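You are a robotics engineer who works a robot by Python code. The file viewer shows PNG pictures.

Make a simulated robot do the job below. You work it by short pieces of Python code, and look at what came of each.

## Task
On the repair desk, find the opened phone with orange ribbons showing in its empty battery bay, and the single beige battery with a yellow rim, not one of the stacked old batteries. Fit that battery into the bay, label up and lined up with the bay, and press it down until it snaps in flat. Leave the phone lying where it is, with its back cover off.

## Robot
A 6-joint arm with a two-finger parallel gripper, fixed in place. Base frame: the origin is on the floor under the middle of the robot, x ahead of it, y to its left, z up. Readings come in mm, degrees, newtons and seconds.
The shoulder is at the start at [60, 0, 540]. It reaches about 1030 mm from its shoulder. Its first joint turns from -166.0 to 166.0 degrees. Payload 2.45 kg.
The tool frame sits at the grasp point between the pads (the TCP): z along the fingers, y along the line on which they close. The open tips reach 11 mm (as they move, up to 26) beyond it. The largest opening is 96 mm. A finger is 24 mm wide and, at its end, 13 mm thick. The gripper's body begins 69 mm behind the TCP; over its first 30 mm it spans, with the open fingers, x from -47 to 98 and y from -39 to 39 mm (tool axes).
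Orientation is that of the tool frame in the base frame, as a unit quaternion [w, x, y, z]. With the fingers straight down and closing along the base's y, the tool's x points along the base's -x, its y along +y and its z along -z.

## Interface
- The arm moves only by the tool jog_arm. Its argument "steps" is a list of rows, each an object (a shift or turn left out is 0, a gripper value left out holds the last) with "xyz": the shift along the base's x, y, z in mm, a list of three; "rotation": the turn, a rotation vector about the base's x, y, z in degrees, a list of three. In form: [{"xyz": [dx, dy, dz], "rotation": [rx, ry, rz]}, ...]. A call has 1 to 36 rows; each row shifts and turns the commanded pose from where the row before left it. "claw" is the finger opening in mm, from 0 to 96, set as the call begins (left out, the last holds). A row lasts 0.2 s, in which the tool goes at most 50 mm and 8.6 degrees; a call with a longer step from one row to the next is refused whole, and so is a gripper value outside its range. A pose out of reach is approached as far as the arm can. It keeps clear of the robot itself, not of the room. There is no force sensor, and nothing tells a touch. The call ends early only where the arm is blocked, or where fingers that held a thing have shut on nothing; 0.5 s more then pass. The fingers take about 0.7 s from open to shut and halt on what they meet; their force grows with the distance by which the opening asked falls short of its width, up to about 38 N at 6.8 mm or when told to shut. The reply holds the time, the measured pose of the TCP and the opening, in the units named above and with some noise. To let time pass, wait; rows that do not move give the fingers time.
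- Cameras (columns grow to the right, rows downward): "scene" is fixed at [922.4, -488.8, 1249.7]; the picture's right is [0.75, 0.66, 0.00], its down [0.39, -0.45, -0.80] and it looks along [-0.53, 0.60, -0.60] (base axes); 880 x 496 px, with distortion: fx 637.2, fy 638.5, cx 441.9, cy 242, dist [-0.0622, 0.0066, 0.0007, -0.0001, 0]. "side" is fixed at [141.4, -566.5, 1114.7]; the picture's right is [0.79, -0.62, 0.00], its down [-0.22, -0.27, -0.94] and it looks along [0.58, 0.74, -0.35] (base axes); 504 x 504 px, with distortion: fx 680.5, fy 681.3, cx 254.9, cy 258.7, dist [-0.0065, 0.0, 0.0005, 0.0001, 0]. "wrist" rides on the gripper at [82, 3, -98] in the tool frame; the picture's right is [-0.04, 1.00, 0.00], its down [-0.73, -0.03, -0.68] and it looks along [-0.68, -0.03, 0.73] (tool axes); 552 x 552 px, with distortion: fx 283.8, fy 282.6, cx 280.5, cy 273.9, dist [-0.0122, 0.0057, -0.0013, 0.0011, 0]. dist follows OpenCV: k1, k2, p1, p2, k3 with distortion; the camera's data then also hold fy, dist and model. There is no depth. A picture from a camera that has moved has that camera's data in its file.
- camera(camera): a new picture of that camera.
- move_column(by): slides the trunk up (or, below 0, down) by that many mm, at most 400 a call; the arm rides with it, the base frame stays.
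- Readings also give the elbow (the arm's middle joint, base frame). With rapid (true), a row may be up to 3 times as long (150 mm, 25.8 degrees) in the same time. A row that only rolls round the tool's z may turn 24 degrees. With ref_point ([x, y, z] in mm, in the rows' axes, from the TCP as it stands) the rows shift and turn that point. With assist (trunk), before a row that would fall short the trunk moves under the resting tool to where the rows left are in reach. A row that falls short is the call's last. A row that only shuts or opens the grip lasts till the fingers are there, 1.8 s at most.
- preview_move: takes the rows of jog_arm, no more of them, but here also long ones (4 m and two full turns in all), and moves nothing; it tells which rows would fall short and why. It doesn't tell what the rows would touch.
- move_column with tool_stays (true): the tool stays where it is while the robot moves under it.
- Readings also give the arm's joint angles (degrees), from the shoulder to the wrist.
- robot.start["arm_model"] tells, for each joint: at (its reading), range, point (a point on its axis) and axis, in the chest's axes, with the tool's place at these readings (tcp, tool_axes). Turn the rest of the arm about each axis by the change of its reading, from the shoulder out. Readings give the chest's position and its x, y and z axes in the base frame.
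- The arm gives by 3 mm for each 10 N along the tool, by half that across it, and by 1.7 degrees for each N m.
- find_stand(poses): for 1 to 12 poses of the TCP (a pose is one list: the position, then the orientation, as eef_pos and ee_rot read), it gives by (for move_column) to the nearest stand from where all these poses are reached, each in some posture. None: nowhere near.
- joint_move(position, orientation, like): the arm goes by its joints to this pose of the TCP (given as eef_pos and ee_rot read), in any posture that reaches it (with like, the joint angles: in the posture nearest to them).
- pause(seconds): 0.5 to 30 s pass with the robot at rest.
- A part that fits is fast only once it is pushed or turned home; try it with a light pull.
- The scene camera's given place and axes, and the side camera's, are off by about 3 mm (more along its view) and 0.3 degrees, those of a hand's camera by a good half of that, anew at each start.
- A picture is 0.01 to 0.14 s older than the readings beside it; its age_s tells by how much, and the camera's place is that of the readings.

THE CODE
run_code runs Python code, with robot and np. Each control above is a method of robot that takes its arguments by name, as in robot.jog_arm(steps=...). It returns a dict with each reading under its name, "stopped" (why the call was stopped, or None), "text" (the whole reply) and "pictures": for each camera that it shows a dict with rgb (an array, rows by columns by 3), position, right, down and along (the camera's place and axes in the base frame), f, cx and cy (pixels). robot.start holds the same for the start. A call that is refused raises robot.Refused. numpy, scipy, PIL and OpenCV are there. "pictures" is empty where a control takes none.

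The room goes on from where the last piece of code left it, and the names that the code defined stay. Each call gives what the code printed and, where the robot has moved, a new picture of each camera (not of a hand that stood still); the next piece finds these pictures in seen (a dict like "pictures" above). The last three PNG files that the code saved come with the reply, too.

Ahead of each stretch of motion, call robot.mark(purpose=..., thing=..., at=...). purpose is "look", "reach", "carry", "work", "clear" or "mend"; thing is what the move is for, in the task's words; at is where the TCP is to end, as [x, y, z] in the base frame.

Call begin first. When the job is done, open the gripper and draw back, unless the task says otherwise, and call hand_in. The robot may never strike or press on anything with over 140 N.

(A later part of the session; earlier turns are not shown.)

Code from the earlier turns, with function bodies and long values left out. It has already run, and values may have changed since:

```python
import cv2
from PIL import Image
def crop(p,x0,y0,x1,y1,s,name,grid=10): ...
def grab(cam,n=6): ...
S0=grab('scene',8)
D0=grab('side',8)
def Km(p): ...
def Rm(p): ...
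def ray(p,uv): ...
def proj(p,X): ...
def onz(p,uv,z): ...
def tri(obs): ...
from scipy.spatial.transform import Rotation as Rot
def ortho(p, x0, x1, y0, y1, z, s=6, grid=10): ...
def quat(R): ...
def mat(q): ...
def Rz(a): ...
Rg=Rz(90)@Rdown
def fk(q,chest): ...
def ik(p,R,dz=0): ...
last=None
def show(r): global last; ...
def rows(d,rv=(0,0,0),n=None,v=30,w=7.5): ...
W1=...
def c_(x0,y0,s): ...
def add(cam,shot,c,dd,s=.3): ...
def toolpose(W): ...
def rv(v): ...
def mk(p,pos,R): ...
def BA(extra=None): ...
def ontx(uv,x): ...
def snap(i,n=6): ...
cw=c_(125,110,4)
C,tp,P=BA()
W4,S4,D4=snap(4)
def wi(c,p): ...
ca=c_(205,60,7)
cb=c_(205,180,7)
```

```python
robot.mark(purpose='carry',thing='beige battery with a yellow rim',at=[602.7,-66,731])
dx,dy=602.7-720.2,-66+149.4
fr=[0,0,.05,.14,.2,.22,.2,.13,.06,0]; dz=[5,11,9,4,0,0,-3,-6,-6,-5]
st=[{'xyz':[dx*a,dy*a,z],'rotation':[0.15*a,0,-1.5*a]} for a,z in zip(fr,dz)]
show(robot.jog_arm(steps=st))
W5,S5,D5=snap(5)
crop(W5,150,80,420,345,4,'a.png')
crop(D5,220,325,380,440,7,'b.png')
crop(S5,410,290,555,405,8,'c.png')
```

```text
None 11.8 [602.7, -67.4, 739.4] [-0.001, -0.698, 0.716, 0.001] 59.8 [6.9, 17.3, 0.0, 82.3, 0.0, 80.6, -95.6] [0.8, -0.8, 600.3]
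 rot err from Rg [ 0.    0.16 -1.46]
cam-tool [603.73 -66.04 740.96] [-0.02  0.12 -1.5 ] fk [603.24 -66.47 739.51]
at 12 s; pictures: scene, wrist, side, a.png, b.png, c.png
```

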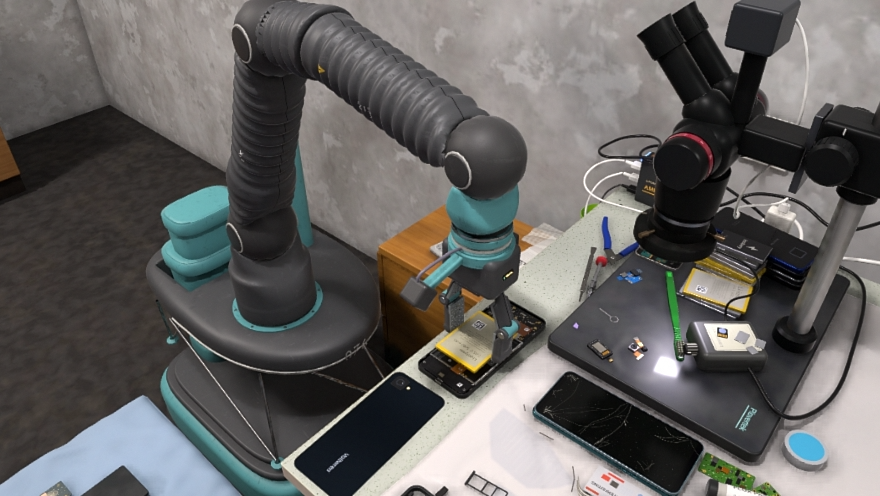

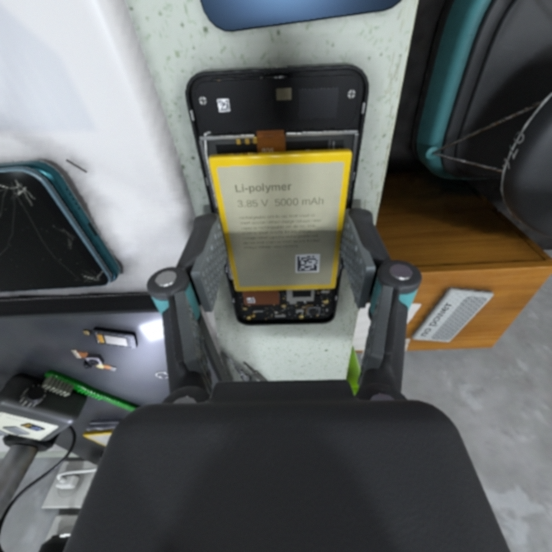

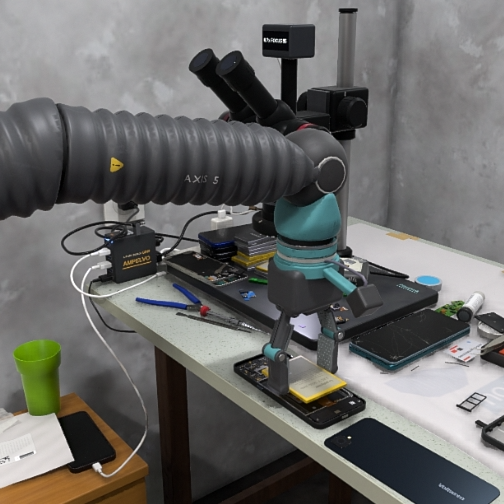

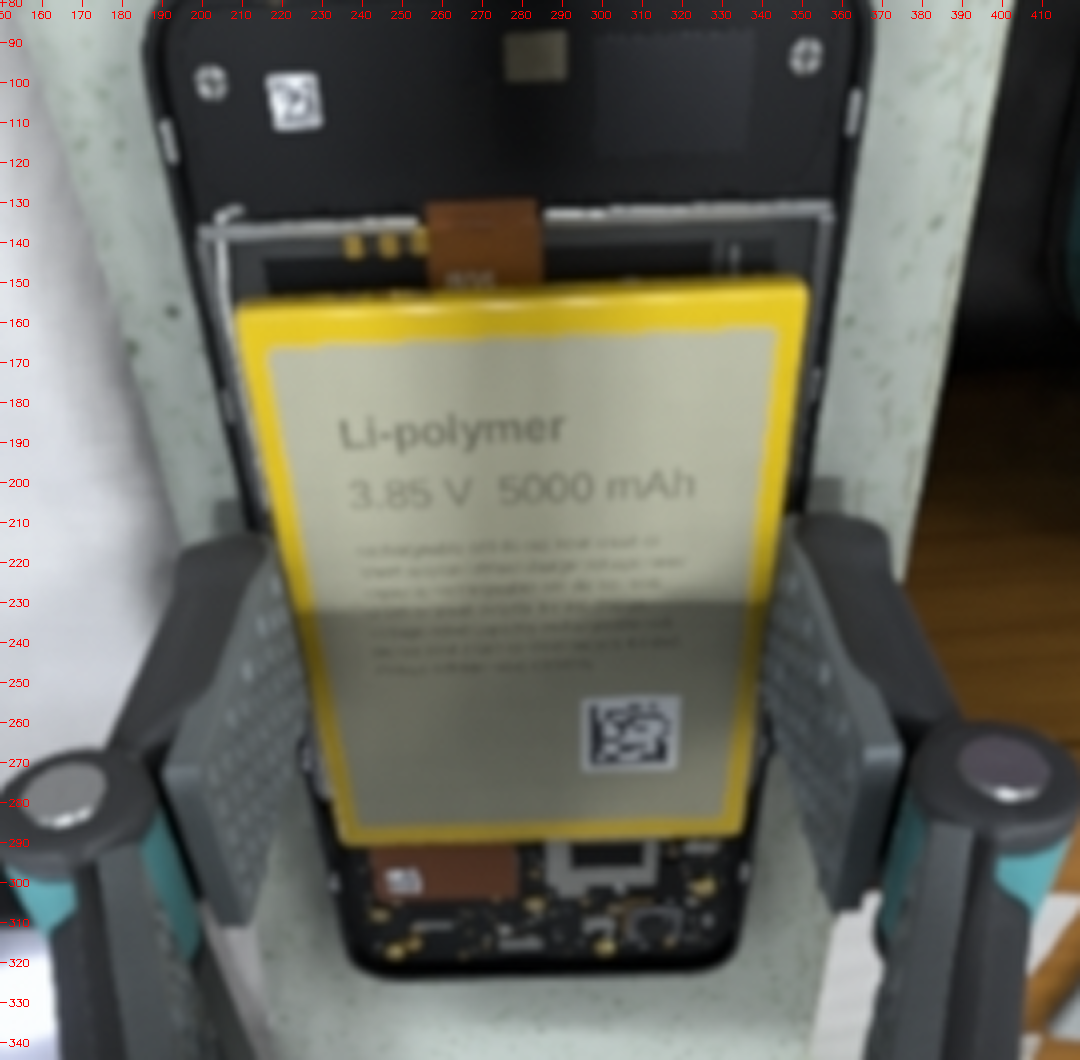

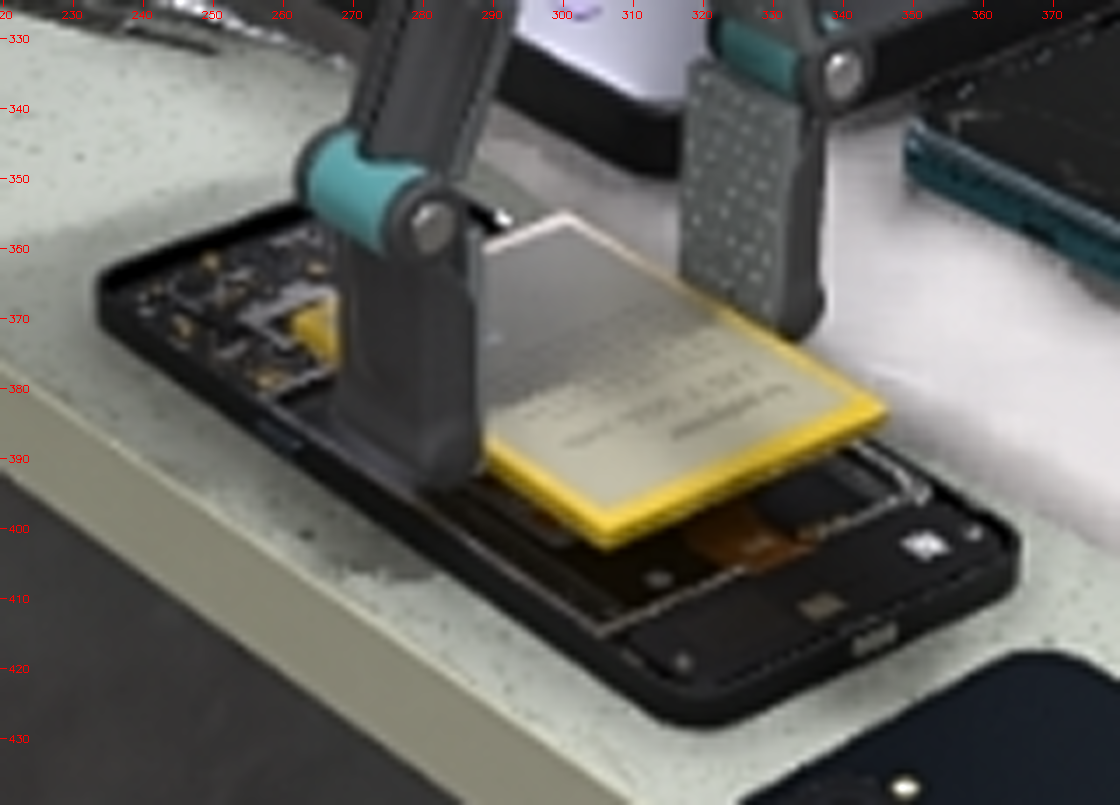

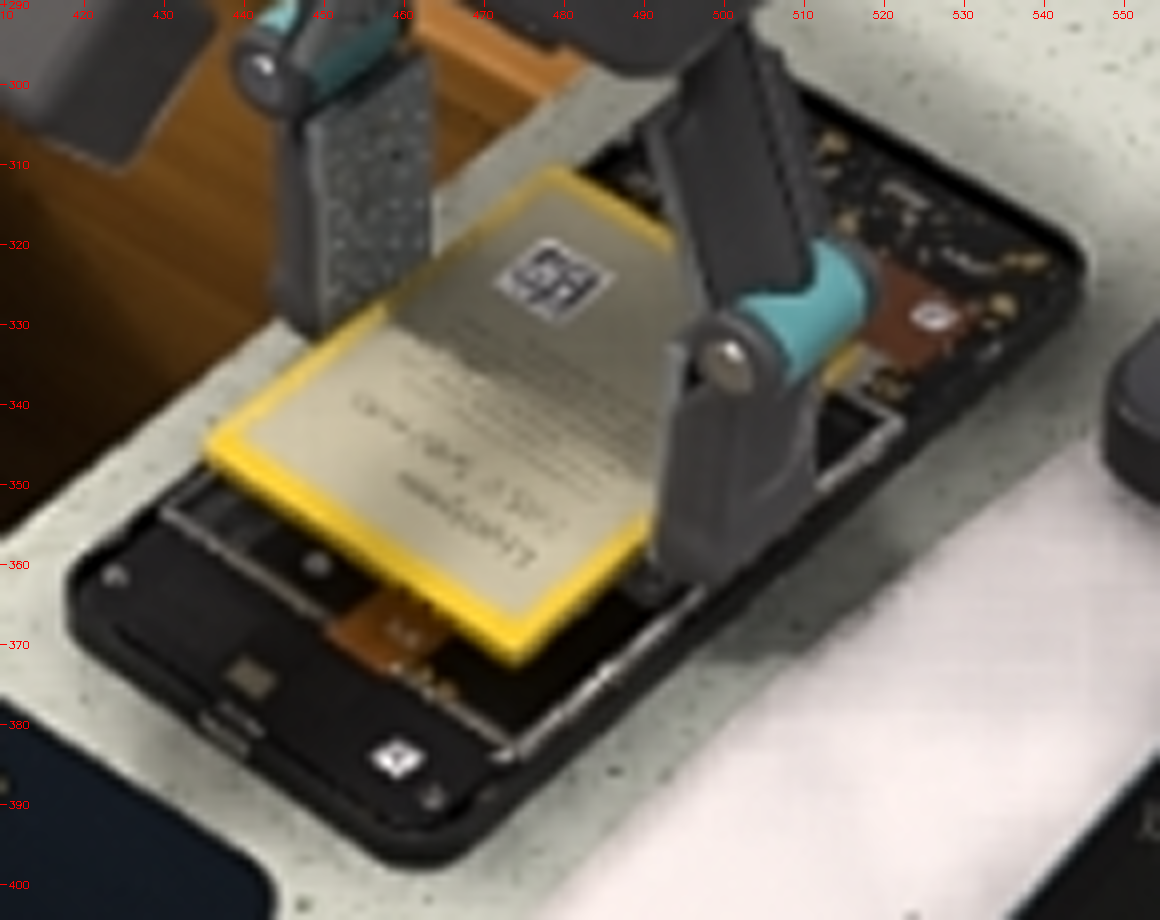

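```python
cw=c_(150,80,4)
add('W',5,cw,{'screw1':(806,56),'screw2':(211,83),'qrsmall':(295,101),'gold':(535,57),'speck2':(172,311),'cop':(404,881),'g1':(703,887),'g2':(604,946)},.35)
add('W',5,cw,{'tA':(742,832),'tB':(341,847),'tC':(235,307),'tD':(809,281),'tq':(631,734),'t5Ph':(63,793),'t5Mh':(1005,768),'r3':(199,233),'r4':(830,208),'c1':(353,246)},.5)
add('W',1,ca,{'r3':(110,450),'r4':(1040,440),'c1':(339,482)},.5)
add('W',2,c_(390,205,7),{'r3':(138,356),'r4':(886,345),'c1':(309,369)},.7)
add('S',5,c_(410,290,8),{'tA':(555,163),'tC':(516,648),'tD':(203,441),'tq':(553,280),'t5Ph':(730,362),'r4':(162,513),'c1':(444,689)},.5)
add('D',5,c_(220,325,7),{'tA':(288,314),'tB':(567,210),'tC':(888,404),'tD':(604,529),'t5Ph':(843,74),'t5Mh':(432,228),'r4':(601,632)},.5)
C,tp,P=BA()
t,R=tp[5]; print(t,np.degrees(Rot.from_matrix(R@Rg.T).as_rotvec()))
Bw=np.array([t+R@P['t'+k] for k in 'ABCD']); print(Bw,Bw.mean(0),t+R@P['tq'])
for k in ['r3','r4','c1','screw1','screw2','dot','t5Ph','tPh','tPn','tMn']: print(k,P[k])
Q=np.array([onz(C[1],u,705) for u in (ca(119,450),ca(1037,440),cb(246,512),cb(902,505))]); print(Q,Q.mean(0))
```

```text
rms 0.2543592077374005
[[ 0.64 -1.46  3.74 -0.05  0.11 -0.19]
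 [ 1.42  1.24 -2.02  0.    0.14 -0.16]
 [ 1.18 -0.35  0.32  0.06  0.05  0.06]
 [ 0.38  0.04 -0.14  0.01 -0.05  0.07]
 [-0.19 -0.52  0.13  0.04 -0.04 -0.  ]
 [ 0.88 -0.17  0.68 -0.03 -0.04 -0.15]
 [-0.36  0.51 -1.04  0.    0.06  0.03]
 [-0.   -0.    0.    0.   -0.   -0.  ]
 [-0.56  0.14 -0.02 -0.04  0.    0.03]]
  out ('D', 0, 'iC') [1.54 0.09]
  out ('D', 0, 'simx1') [-0.97 -0.45]
[603.17 -65.89 740.94] [-0.06  0.12 -1.46]
[[ 573.98  -25.12  719.65]
 [ 634.26  -26.2   719.83]
 [ 631.32 -106.69  719.69]
 [ 572.27 -105.25  719.24]] [602.96 -65.81 719.6 ] [590.5  -46.01 719.89]
r3 [ 637.53 -109.87  704.42]
r4 [ 567.74 -108.13  704.79]
c1 [ 620.6  -107.11  704.04]
screw1 [ 571.89 -122.73  705.41]
screw2 [ 632.27 -124.31  705.32]
dot [589.43 -98.52 700.73]
t5Ph [ 12.48 -42.8  -22.31]
tPh [ 12.42 -48.98 -25.34]
tPn [ 12.   -35.92  21.26]
tMn [12.15 35.97 20.65]
[[ 636.71 -110.12  705.  ]
 [ 568.09 -108.24  705.  ]
 [ 638.68  -23.44  705.  ]
 [ 570.19  -21.68  705.  ]] [603.42 -65.87 705.  ]
at 12 s; pictures: none, as the robot has not moved
```

```python
robot.mark(purpose='carry',thing='beige battery with a yellow rim',at=[603,-66,730.3])
show(robot.jog_arm(steps=[{'xyz':[0,0,-z]} for z in (3,4,2.4,1.1)]))
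W6,S6,D6=snap(6)
crop(W6,150,80,420,345,4,'a.png')
crop(D6,220,325,380,440,7,'b.png')
crop(S6,410,290,555,405,8,'c.png')
```

```text
None 12.9 [601.7, -66.5, 730.1] [0.0, -0.698, 0.716, 0.0] 59.8 [6.9, 17.4, 0.0, 83.6, 0.0, 79.1, -95.5] [0.7, -0.8, 600.3]
 rot err from Rg [ 0.    0.   -1.46]
cam-tool [602.66 -65.63 730.06] [ 0.04 -0.08 -1.42] fk [603.48 -66.51 729.82]
at 13 s; pictures: scene, wrist, side, a.png, b.png, c.png
```

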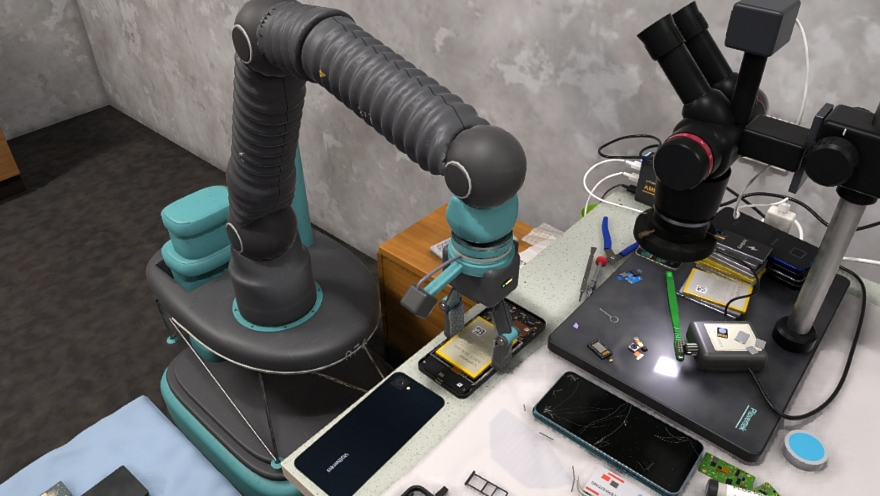

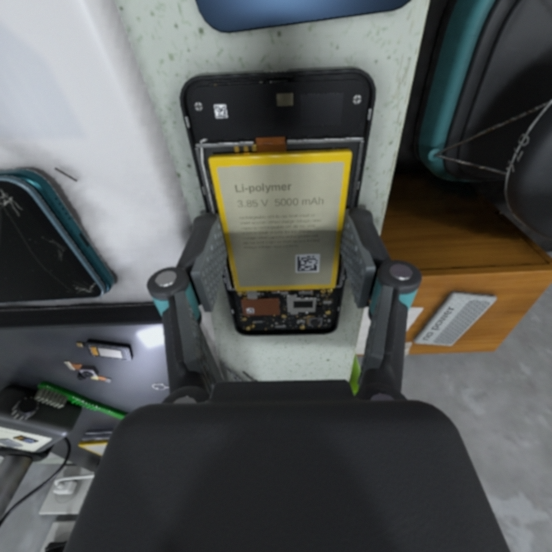

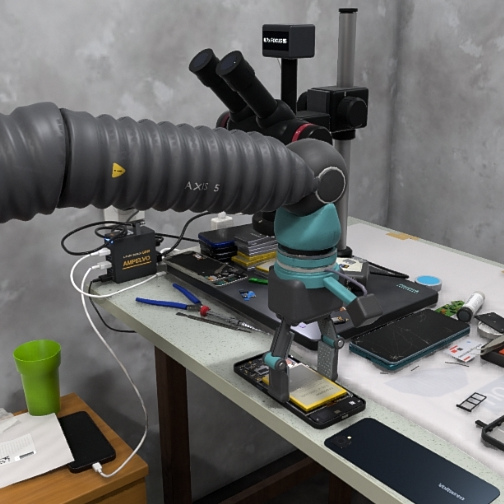

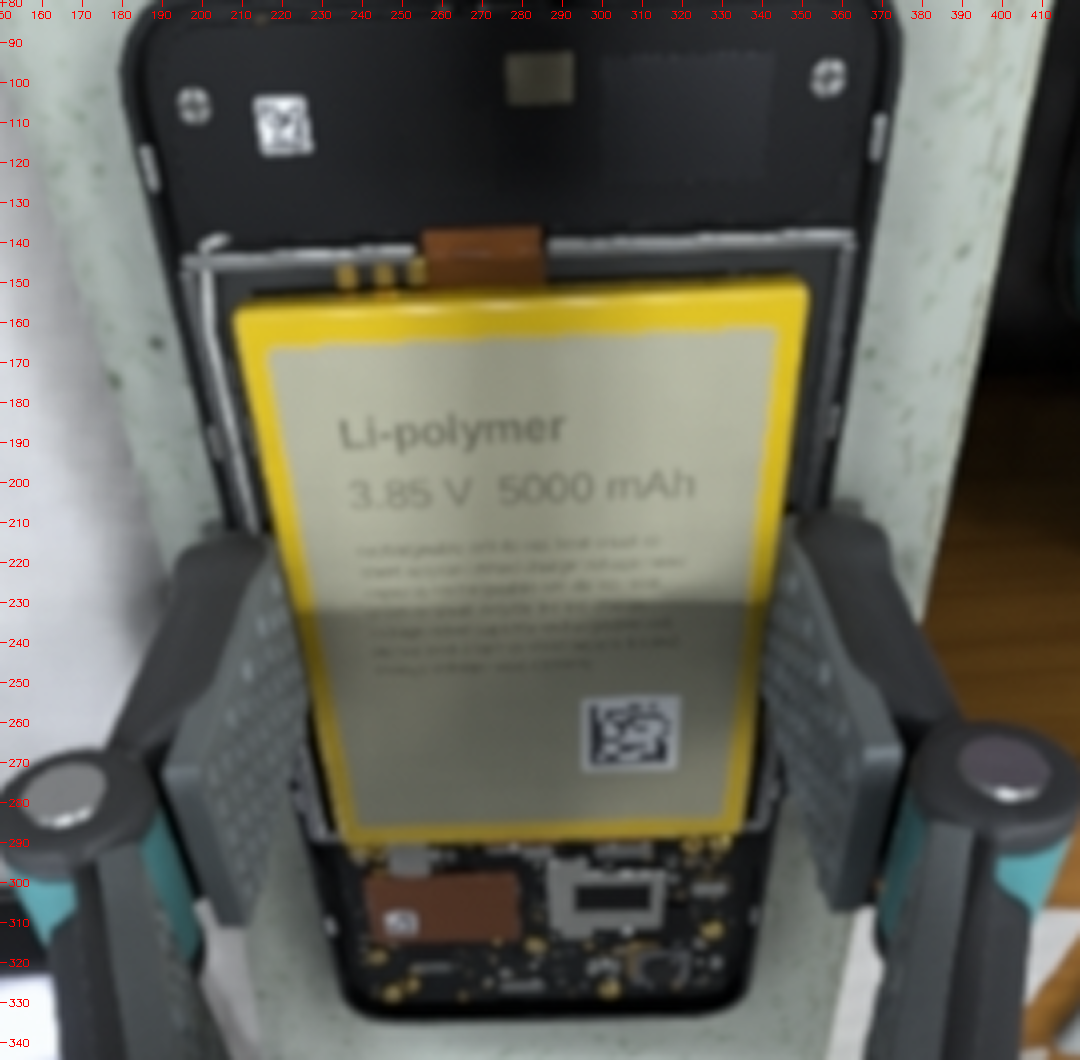

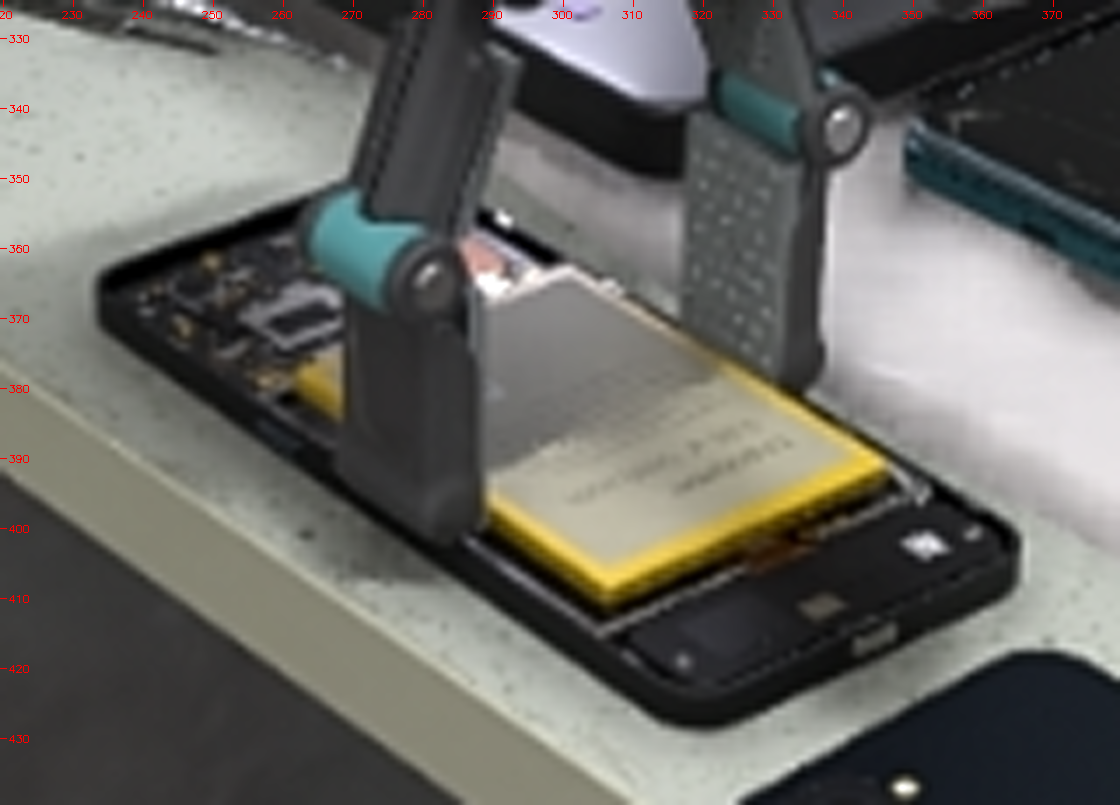

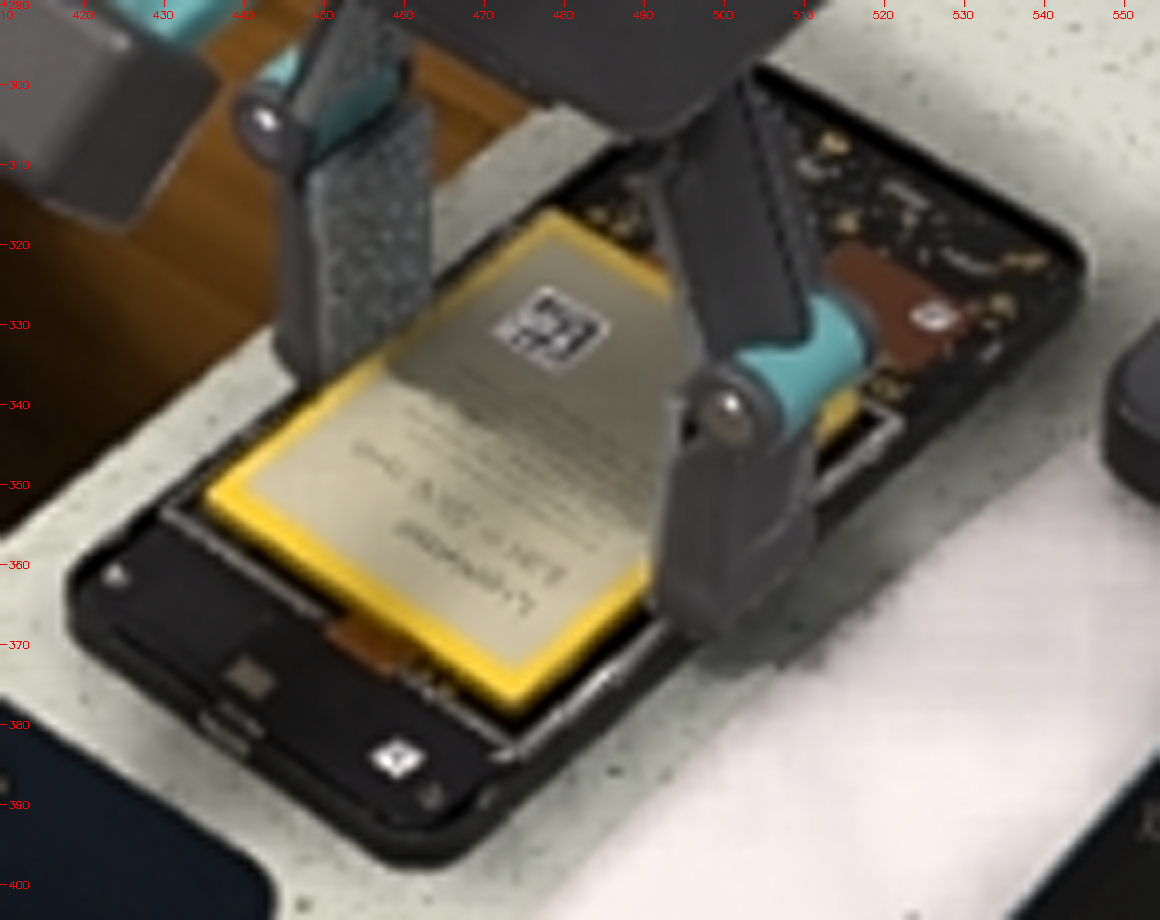

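```python
robot.mark(purpose='carry',thing='beige battery with a yellow rim',at=[603,-66,730])
show(robot.jog_arm(steps=[{}],claw=65))
W7,S7,D7=snap(7)
crop(W7,150,80,420,345,4,'a.png')
crop(D7,220,325,380,440,7,'b.png')
crop(S7,410,290,555,405,8,'c.png')
```

```text
None 13.9 [602.8, -65.9, 728.9] [-0.001, -0.698, 0.716, 0.001] 65.4 [6.9, 17.4, 0.0, 83.7, 0.0, 78.9, -95.5] [0.8, -0.8, 600.3]
 rot err from Rg [ 0.    0.16 -1.46]
cam-tool [603.79 -66.03 729.38] [-0.02 -0.06 -1.46] fk [603.9  -66.55 729.14]
at 14 s; pictures: scene, wrist, side, a.png, b.png, c.png
```

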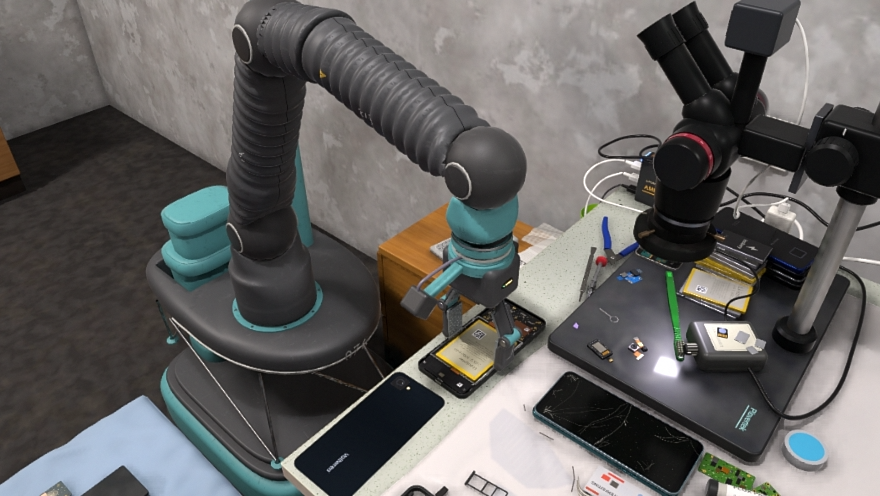

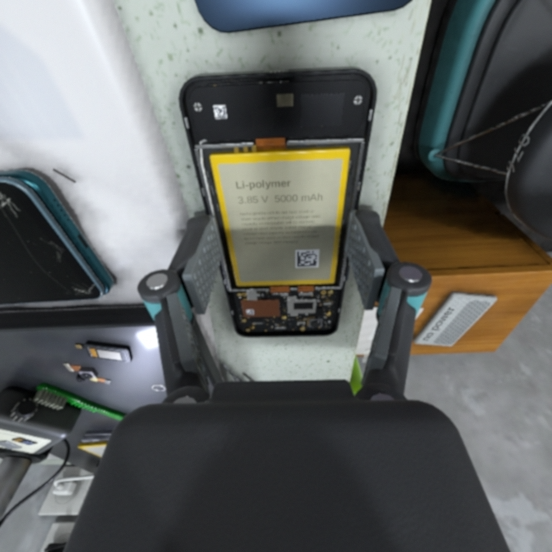

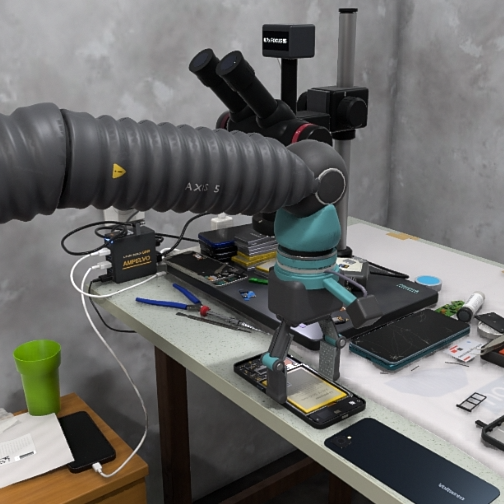

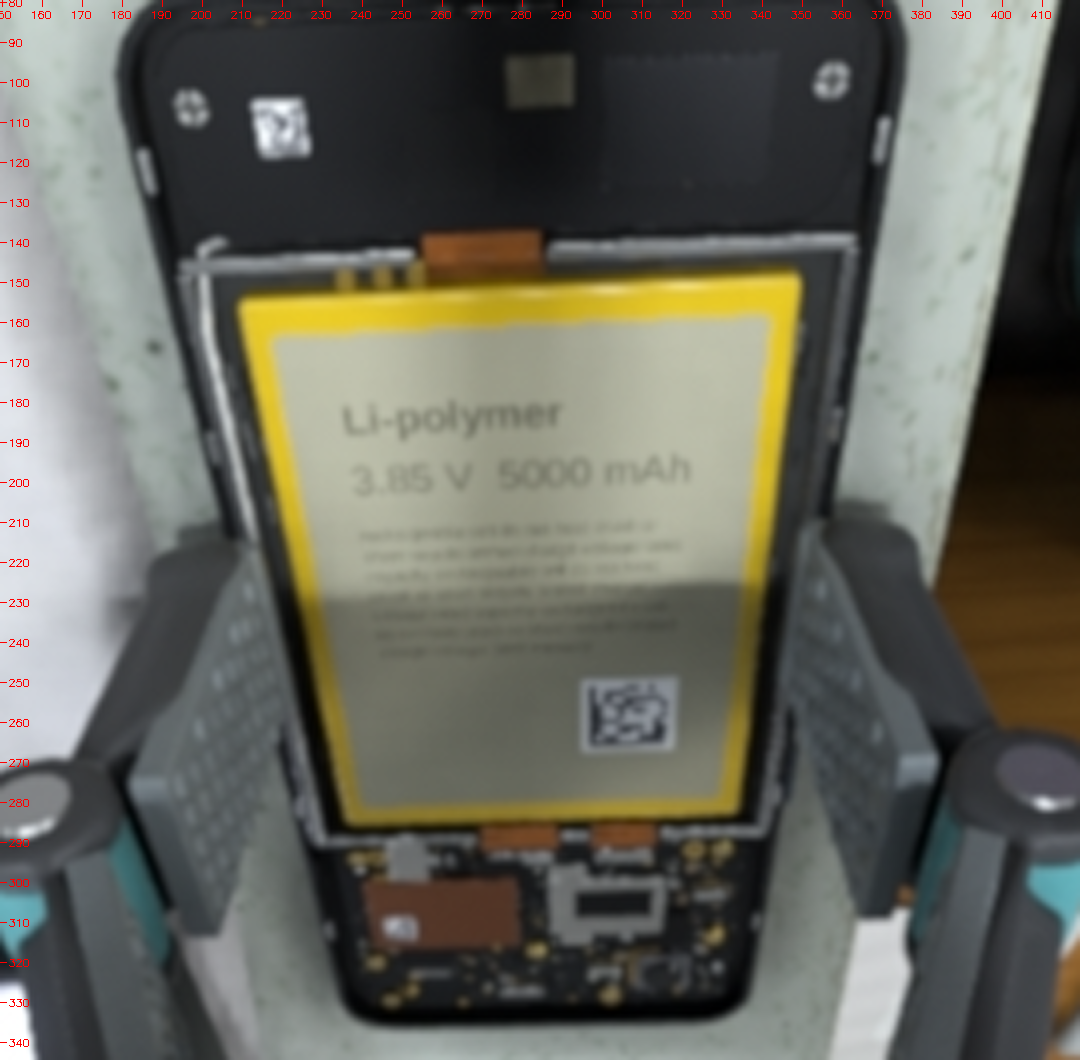

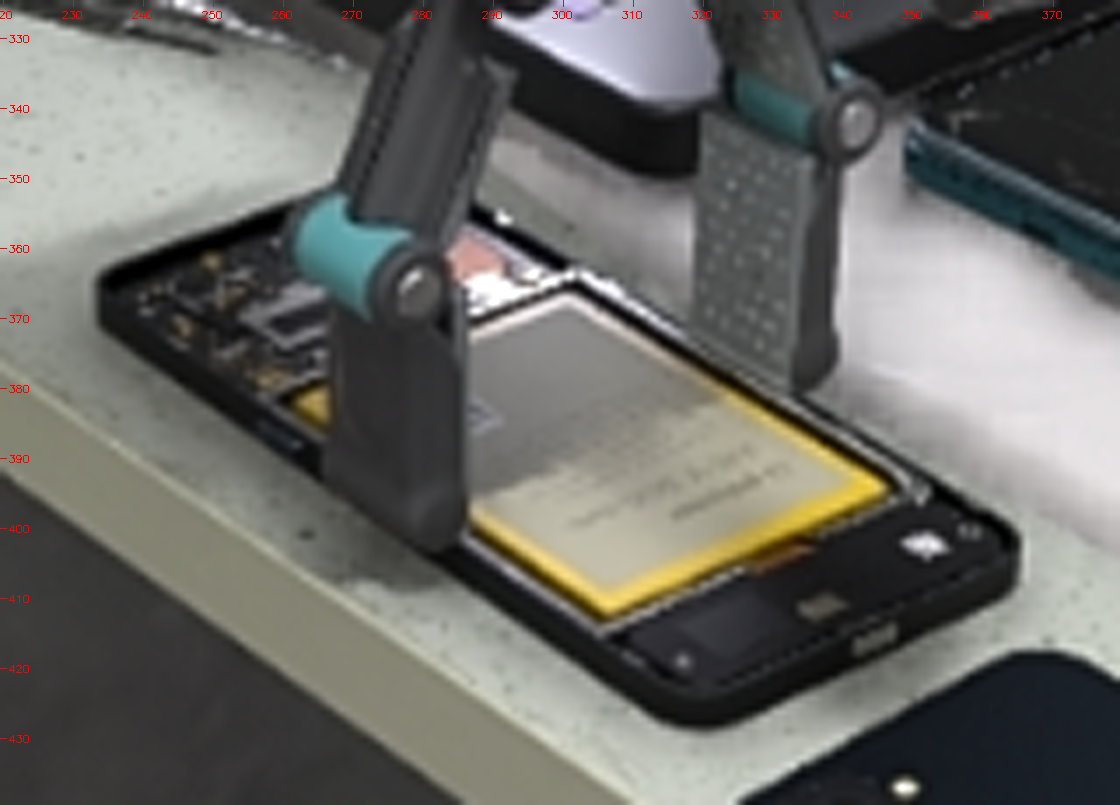

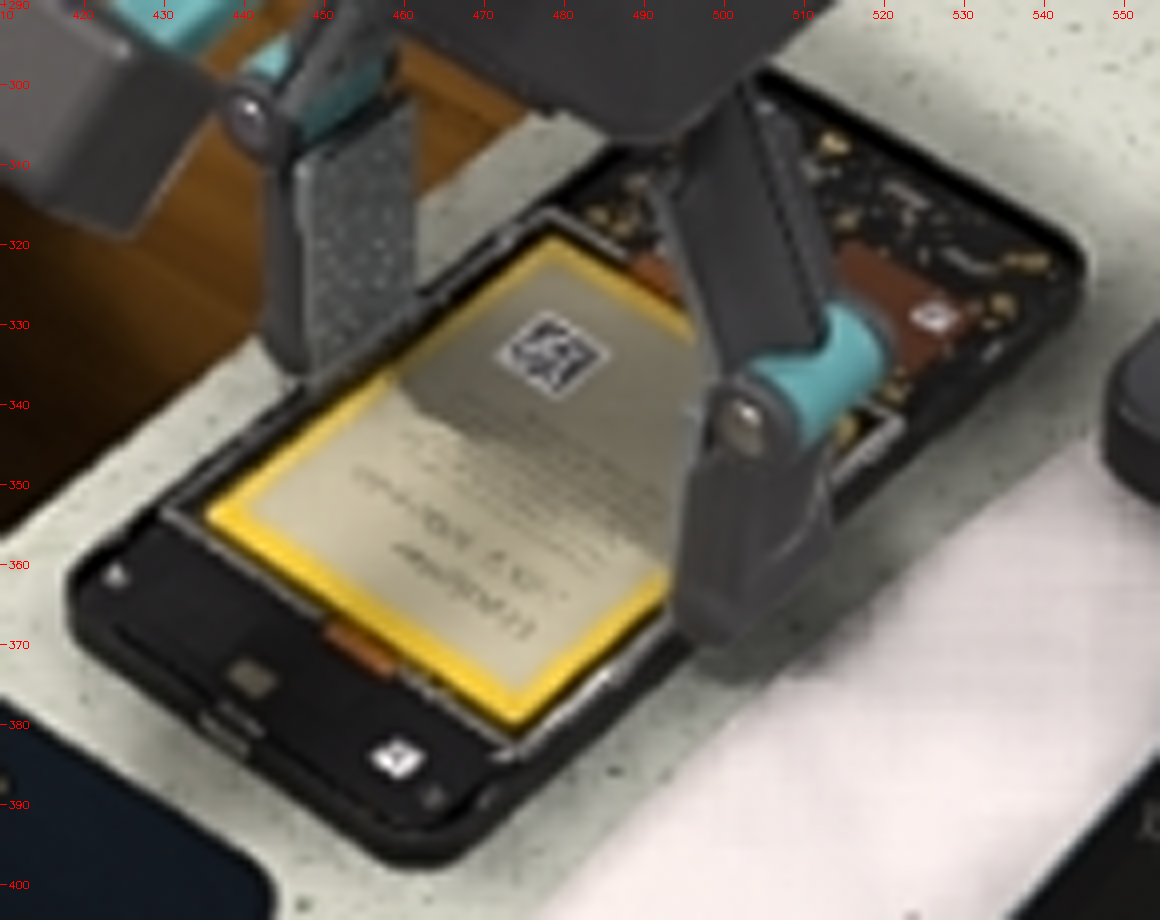

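```python
add('W',7,cw,{'screw1':(832,80),'screw2':(191,108),'qrsmall':(281,128),'gold':(540,81),'speck2':(154,347),'cop':(400,928),'g1':(714,935),'g2':(611,995),'chip':(613,903)},.35)
add('W',7,cw,{'nA':(741,814),'nB':(344,827),'nC':(238,300),'nD':(803,272),'nq':(629,715),'r3':(181,267),'r4':(855,241)},.5)
add('S',7,c_(410,290,8),{'nA':(553,233),'nC':(515,728),'nD':(203,515),'nq':(552,356)},.5)
add('D',7,c_(220,325,7),{'nA':(289,402),'nB':(567,289),'nC':(889,488),'nD':(608,619)},.5)
C,tp,P=BA()
for k in ['nA','nB','nC','nD','nq','r3','r4','dot','qrrib','screw1']: print(k,P[k])
print(tp[7][0],np.mean([P['n'+k] for k in 'ABCD'],0))
```

```text
rms 0.24542699045185676
[[ 0.53 -1.35  3.67 -0.03  0.11 -0.18]
 [ 1.6   1.43 -2.03  0.01  0.13 -0.15]
 [ 1.17 -0.33  0.29  0.06  0.05  0.07]
 [ 0.41  0.05 -0.16  0.01 -0.05  0.07]
 [-0.11 -0.57  0.05  0.03 -0.04 -0.  ]
 [ 0.94 -0.19  0.62 -0.03 -0.05 -0.15]
 [-0.3   0.48 -1.09  0.    0.06  0.03]
 [-0.    0.    0.   -0.    0.   -0.  ]
 [-0.47  0.09 -0.09 -0.04  0.01  0.04]
 [ 0.   -0.    0.    0.   -0.   -0.  ]
 [-0.23  0.11  0.19  0.   -0.   -0.01]]
  out ('D', 0, 'iC') [1.54 0.09]
  out ('D', 0, 'simx1') [-0.97 -0.45]
nA [573.99 -24.82 703.93]
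nB [634.79 -26.16 704.3 ]
nC [ 632.48 -105.99  703.92]
nD [ 572.61 -104.89  703.66]
nq [590.96 -45.89 704.25]
r3 [ 637.59 -109.87  704.34]
r4 [ 567.85 -108.12  704.78]
dot [589.53 -98.57 700.72]
qrrib [590.26 -67.41 700.83]
screw1 [ 572.02 -122.79  705.4 ]
[603.56 -65.92 729.57] [603.47 -65.47 703.96]
at 14 s; pictures: none, as the robot has not moved
```

```python
robot.mark(purpose='work',thing='beige battery with a yellow rim',at=[603,-66,730])
show(robot.jog_arm(steps=[{'xyz':[0,0,z]} for z in (6,1.5,0)],claw=16))
W8,S8,D8=snap(8)
if last['stopped'] is None and last['grip_width']<22:
    show(robot.jog_arm(steps=[{'xyz':[0,0,-z]} for z in (3,2.5,2,2,2,2,1.5)]))
    W9,S9,D9=snap(9)
    crop(W8,150,80,420,345,4,'a.png')
    crop(W9,150,80,420,345,4,'b.png')
    crop(D9,220,325,380,440,7,'c.png')
```

```text
None 14.9 [602.8, -66.9, 736.4] [-0.001, -0.698, 0.716, 0.001] 16.6 [6.9, 17.3, 0.0, 82.8, 0.0, 80.0, -95.6] [0.7, -0.8, 600.3]
 rot err from Rg [ 0.    0.16 -1.46]
cam-tool [603.7  -65.86 736.56] [-0.04 -0.09 -1.45] fk [603.29 -66.49 736.14]
None 16.4 [602.2, -66.6, 733.6] [0.002, -0.698, 0.716, -0.001] 16.6 [7.0, 17.2, 0.0, 83.5, 0.0, 79.1, -95.6] [0.2, -0.7, 600.6]
 rot err from Rg [ 0.08 -0.24 -1.46]
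cam-tool [602.47 -66.36 733.29] [-0.09 -0.29 -1.53] fk [602.85 -67.36 732.7 ]
at 16 s; pictures: scene, wrist, side, a.png, b.png, c.png
```

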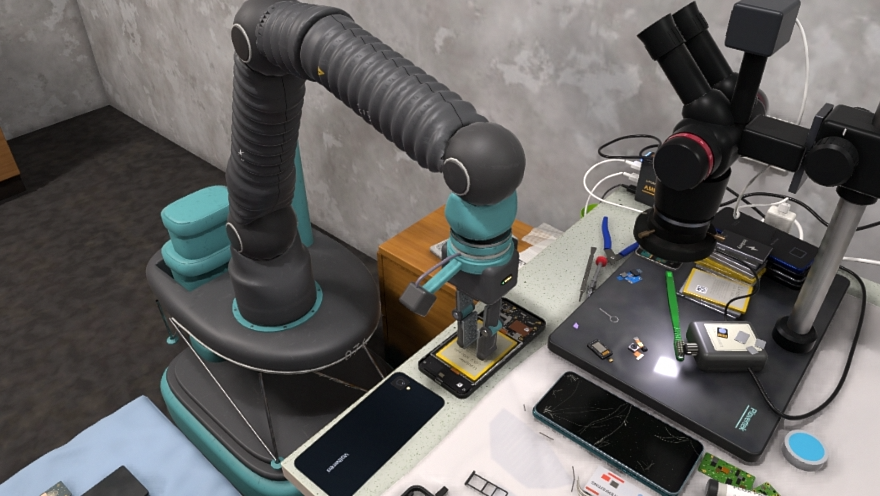

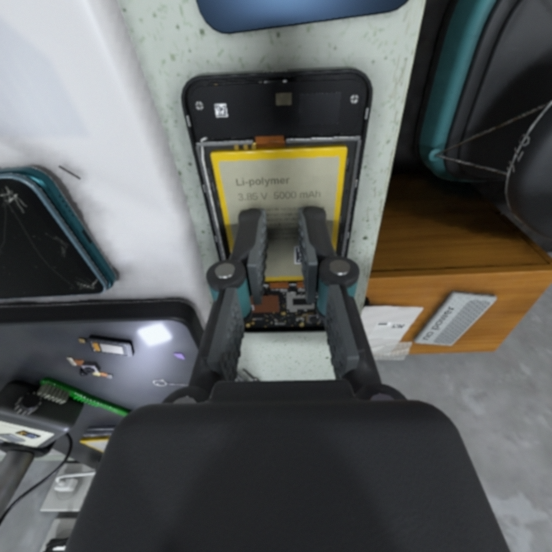

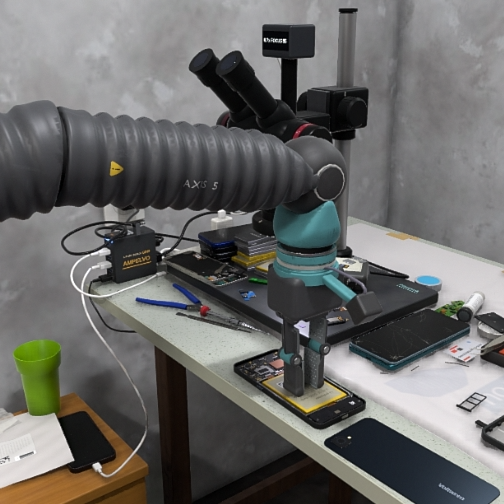

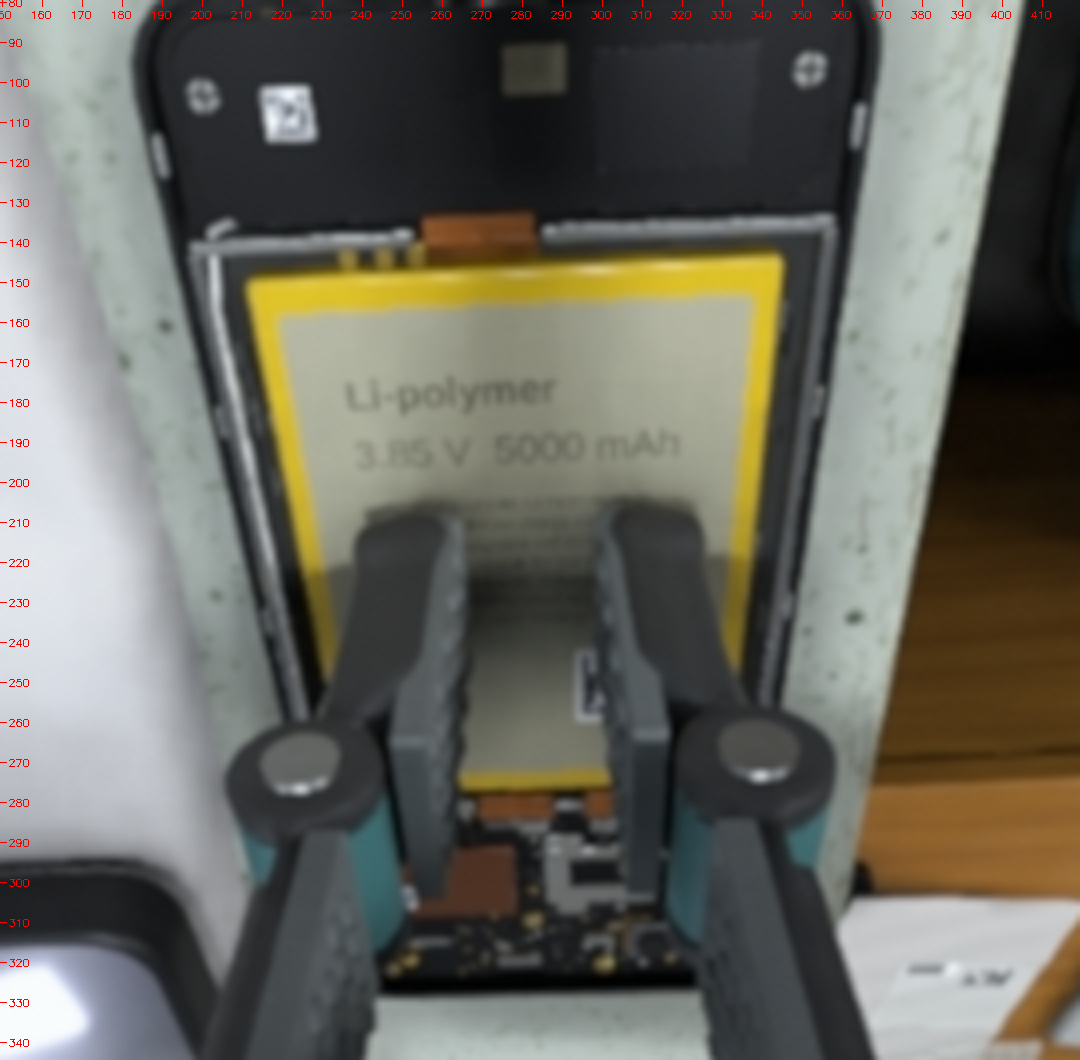

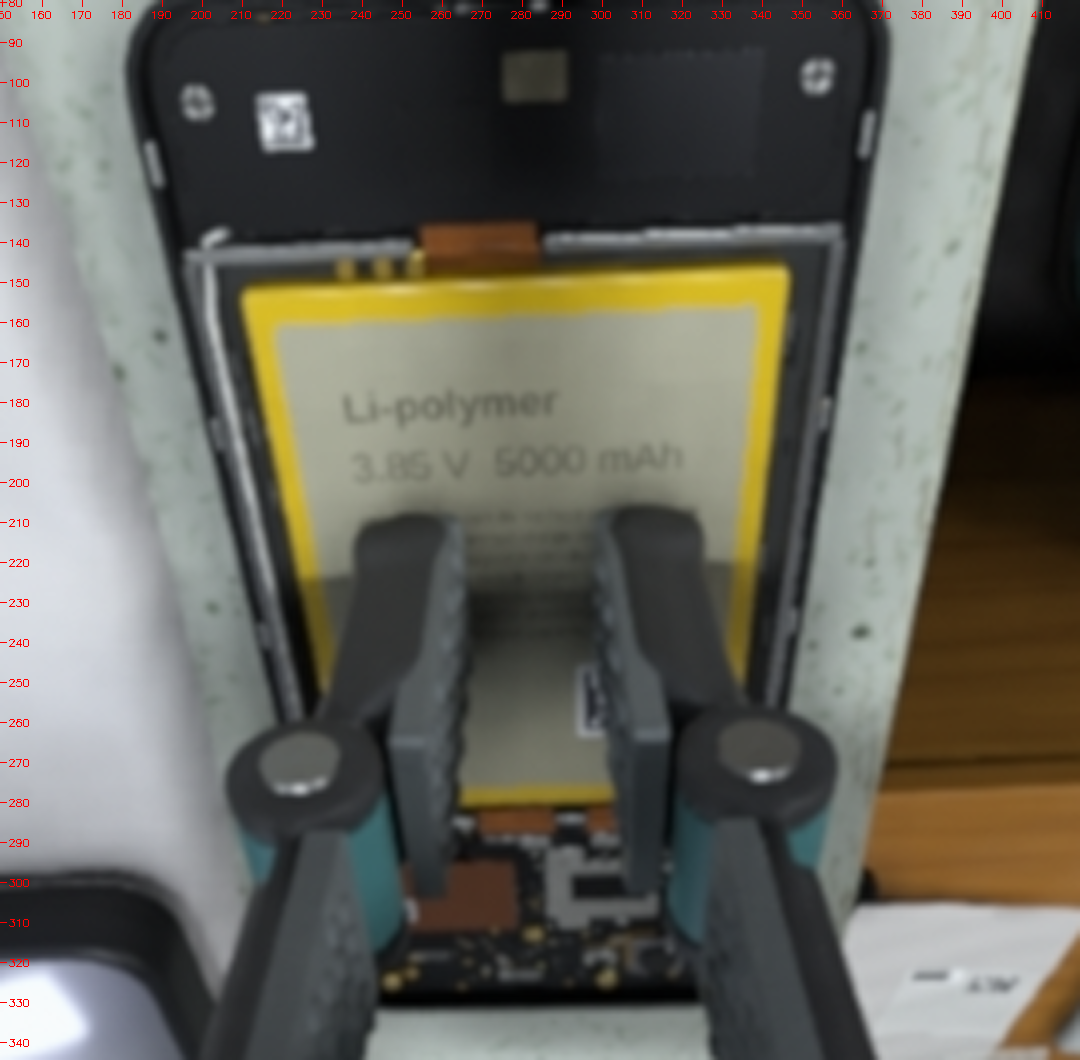

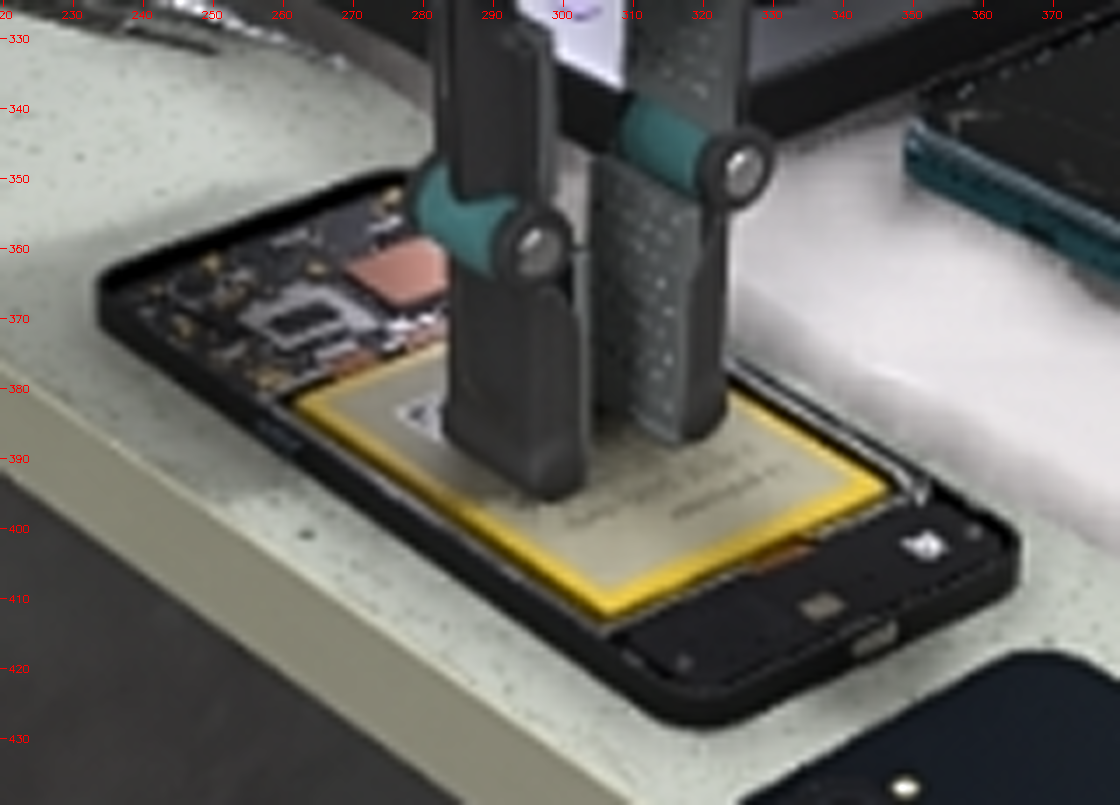

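```python
print(ontx(cw(299,763),12.45),ontx(cw(759,751),12.45))
def shift(a,b,box,ch):
    x0,y0,x1,y1=box
    def g(p):
        im=p['rgbf']; 
        v=(im[...,0]+im[...,1])/2-im[...,2] if ch=='y' else im.mean(2)
        return v.astype(np.float32)
    A=g(a)[y0:y1,x0:x1]; B=g(b)
    M=np.array([[1,0,x0],[0,1,y0]],np.float32)
    cc,M=cv2.findTransformECC(A,B,M,cv2.MOTION_TRANSLATION,(3,100,1e-6),None,1)
    return (M[:,2]-[x0,y0]).round(2),round(cc,3)
for n,(a,b) in {'7-8':((D7,S7),(D8,S8)),'8-9':((D8,S8),(D9,S9))}.items():
    print(n,'side D',shift(a[0],b[0],(296,404,318,417),'y'),'C',shift(a[0],b[0],(334,386,350,400),'y'),'phone',shift(a[0],b[0],(310,418,345,432),'g'))
    print(n,'scene D',shift(a[1],b[1],(431,346,447,361),'y'),'C',shift(a[1],b[1],(465,371,484,383),'y'),'phone',shift(a[1],b[1],(445,380,470,402),'g'))
crop(D8,270,365,365,425,12,'a.png');crop(D9,270,365,365,425,12,'b.png');crop(S9,410,290,555,405,8,'c.png')
```

```text
[ 12.45 -21.43 -18.95] [ 12.45  21.35 -19.12]
7-8 side D (array([0.08, 0.01]), 0.998) C (array([ 0.02, -0.02]), 0.999) phone (array([ 0.03, -0.03]), 0.997)
7-8 scene D (array([-0.02, -0.01]), 0.999) C (array([-0.01,  0.03]), 0.999) phone (array([ 0.  , -0.01]), 1.0)
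8-9 side D (array([-0.03,  0.01]), 1.0) C (array([0.05, 0.03]), 0.999) phone (array([-0.06,  0.08]), 0.998)
8-9 scene D (array([0.03, 0.08]), 0.999) C (array([0.08, 0.  ]), 0.999) phone (array([0.03, 0.1 ]), 0.996)
at 16 s; pictures: a.png, b.png, c.png
```

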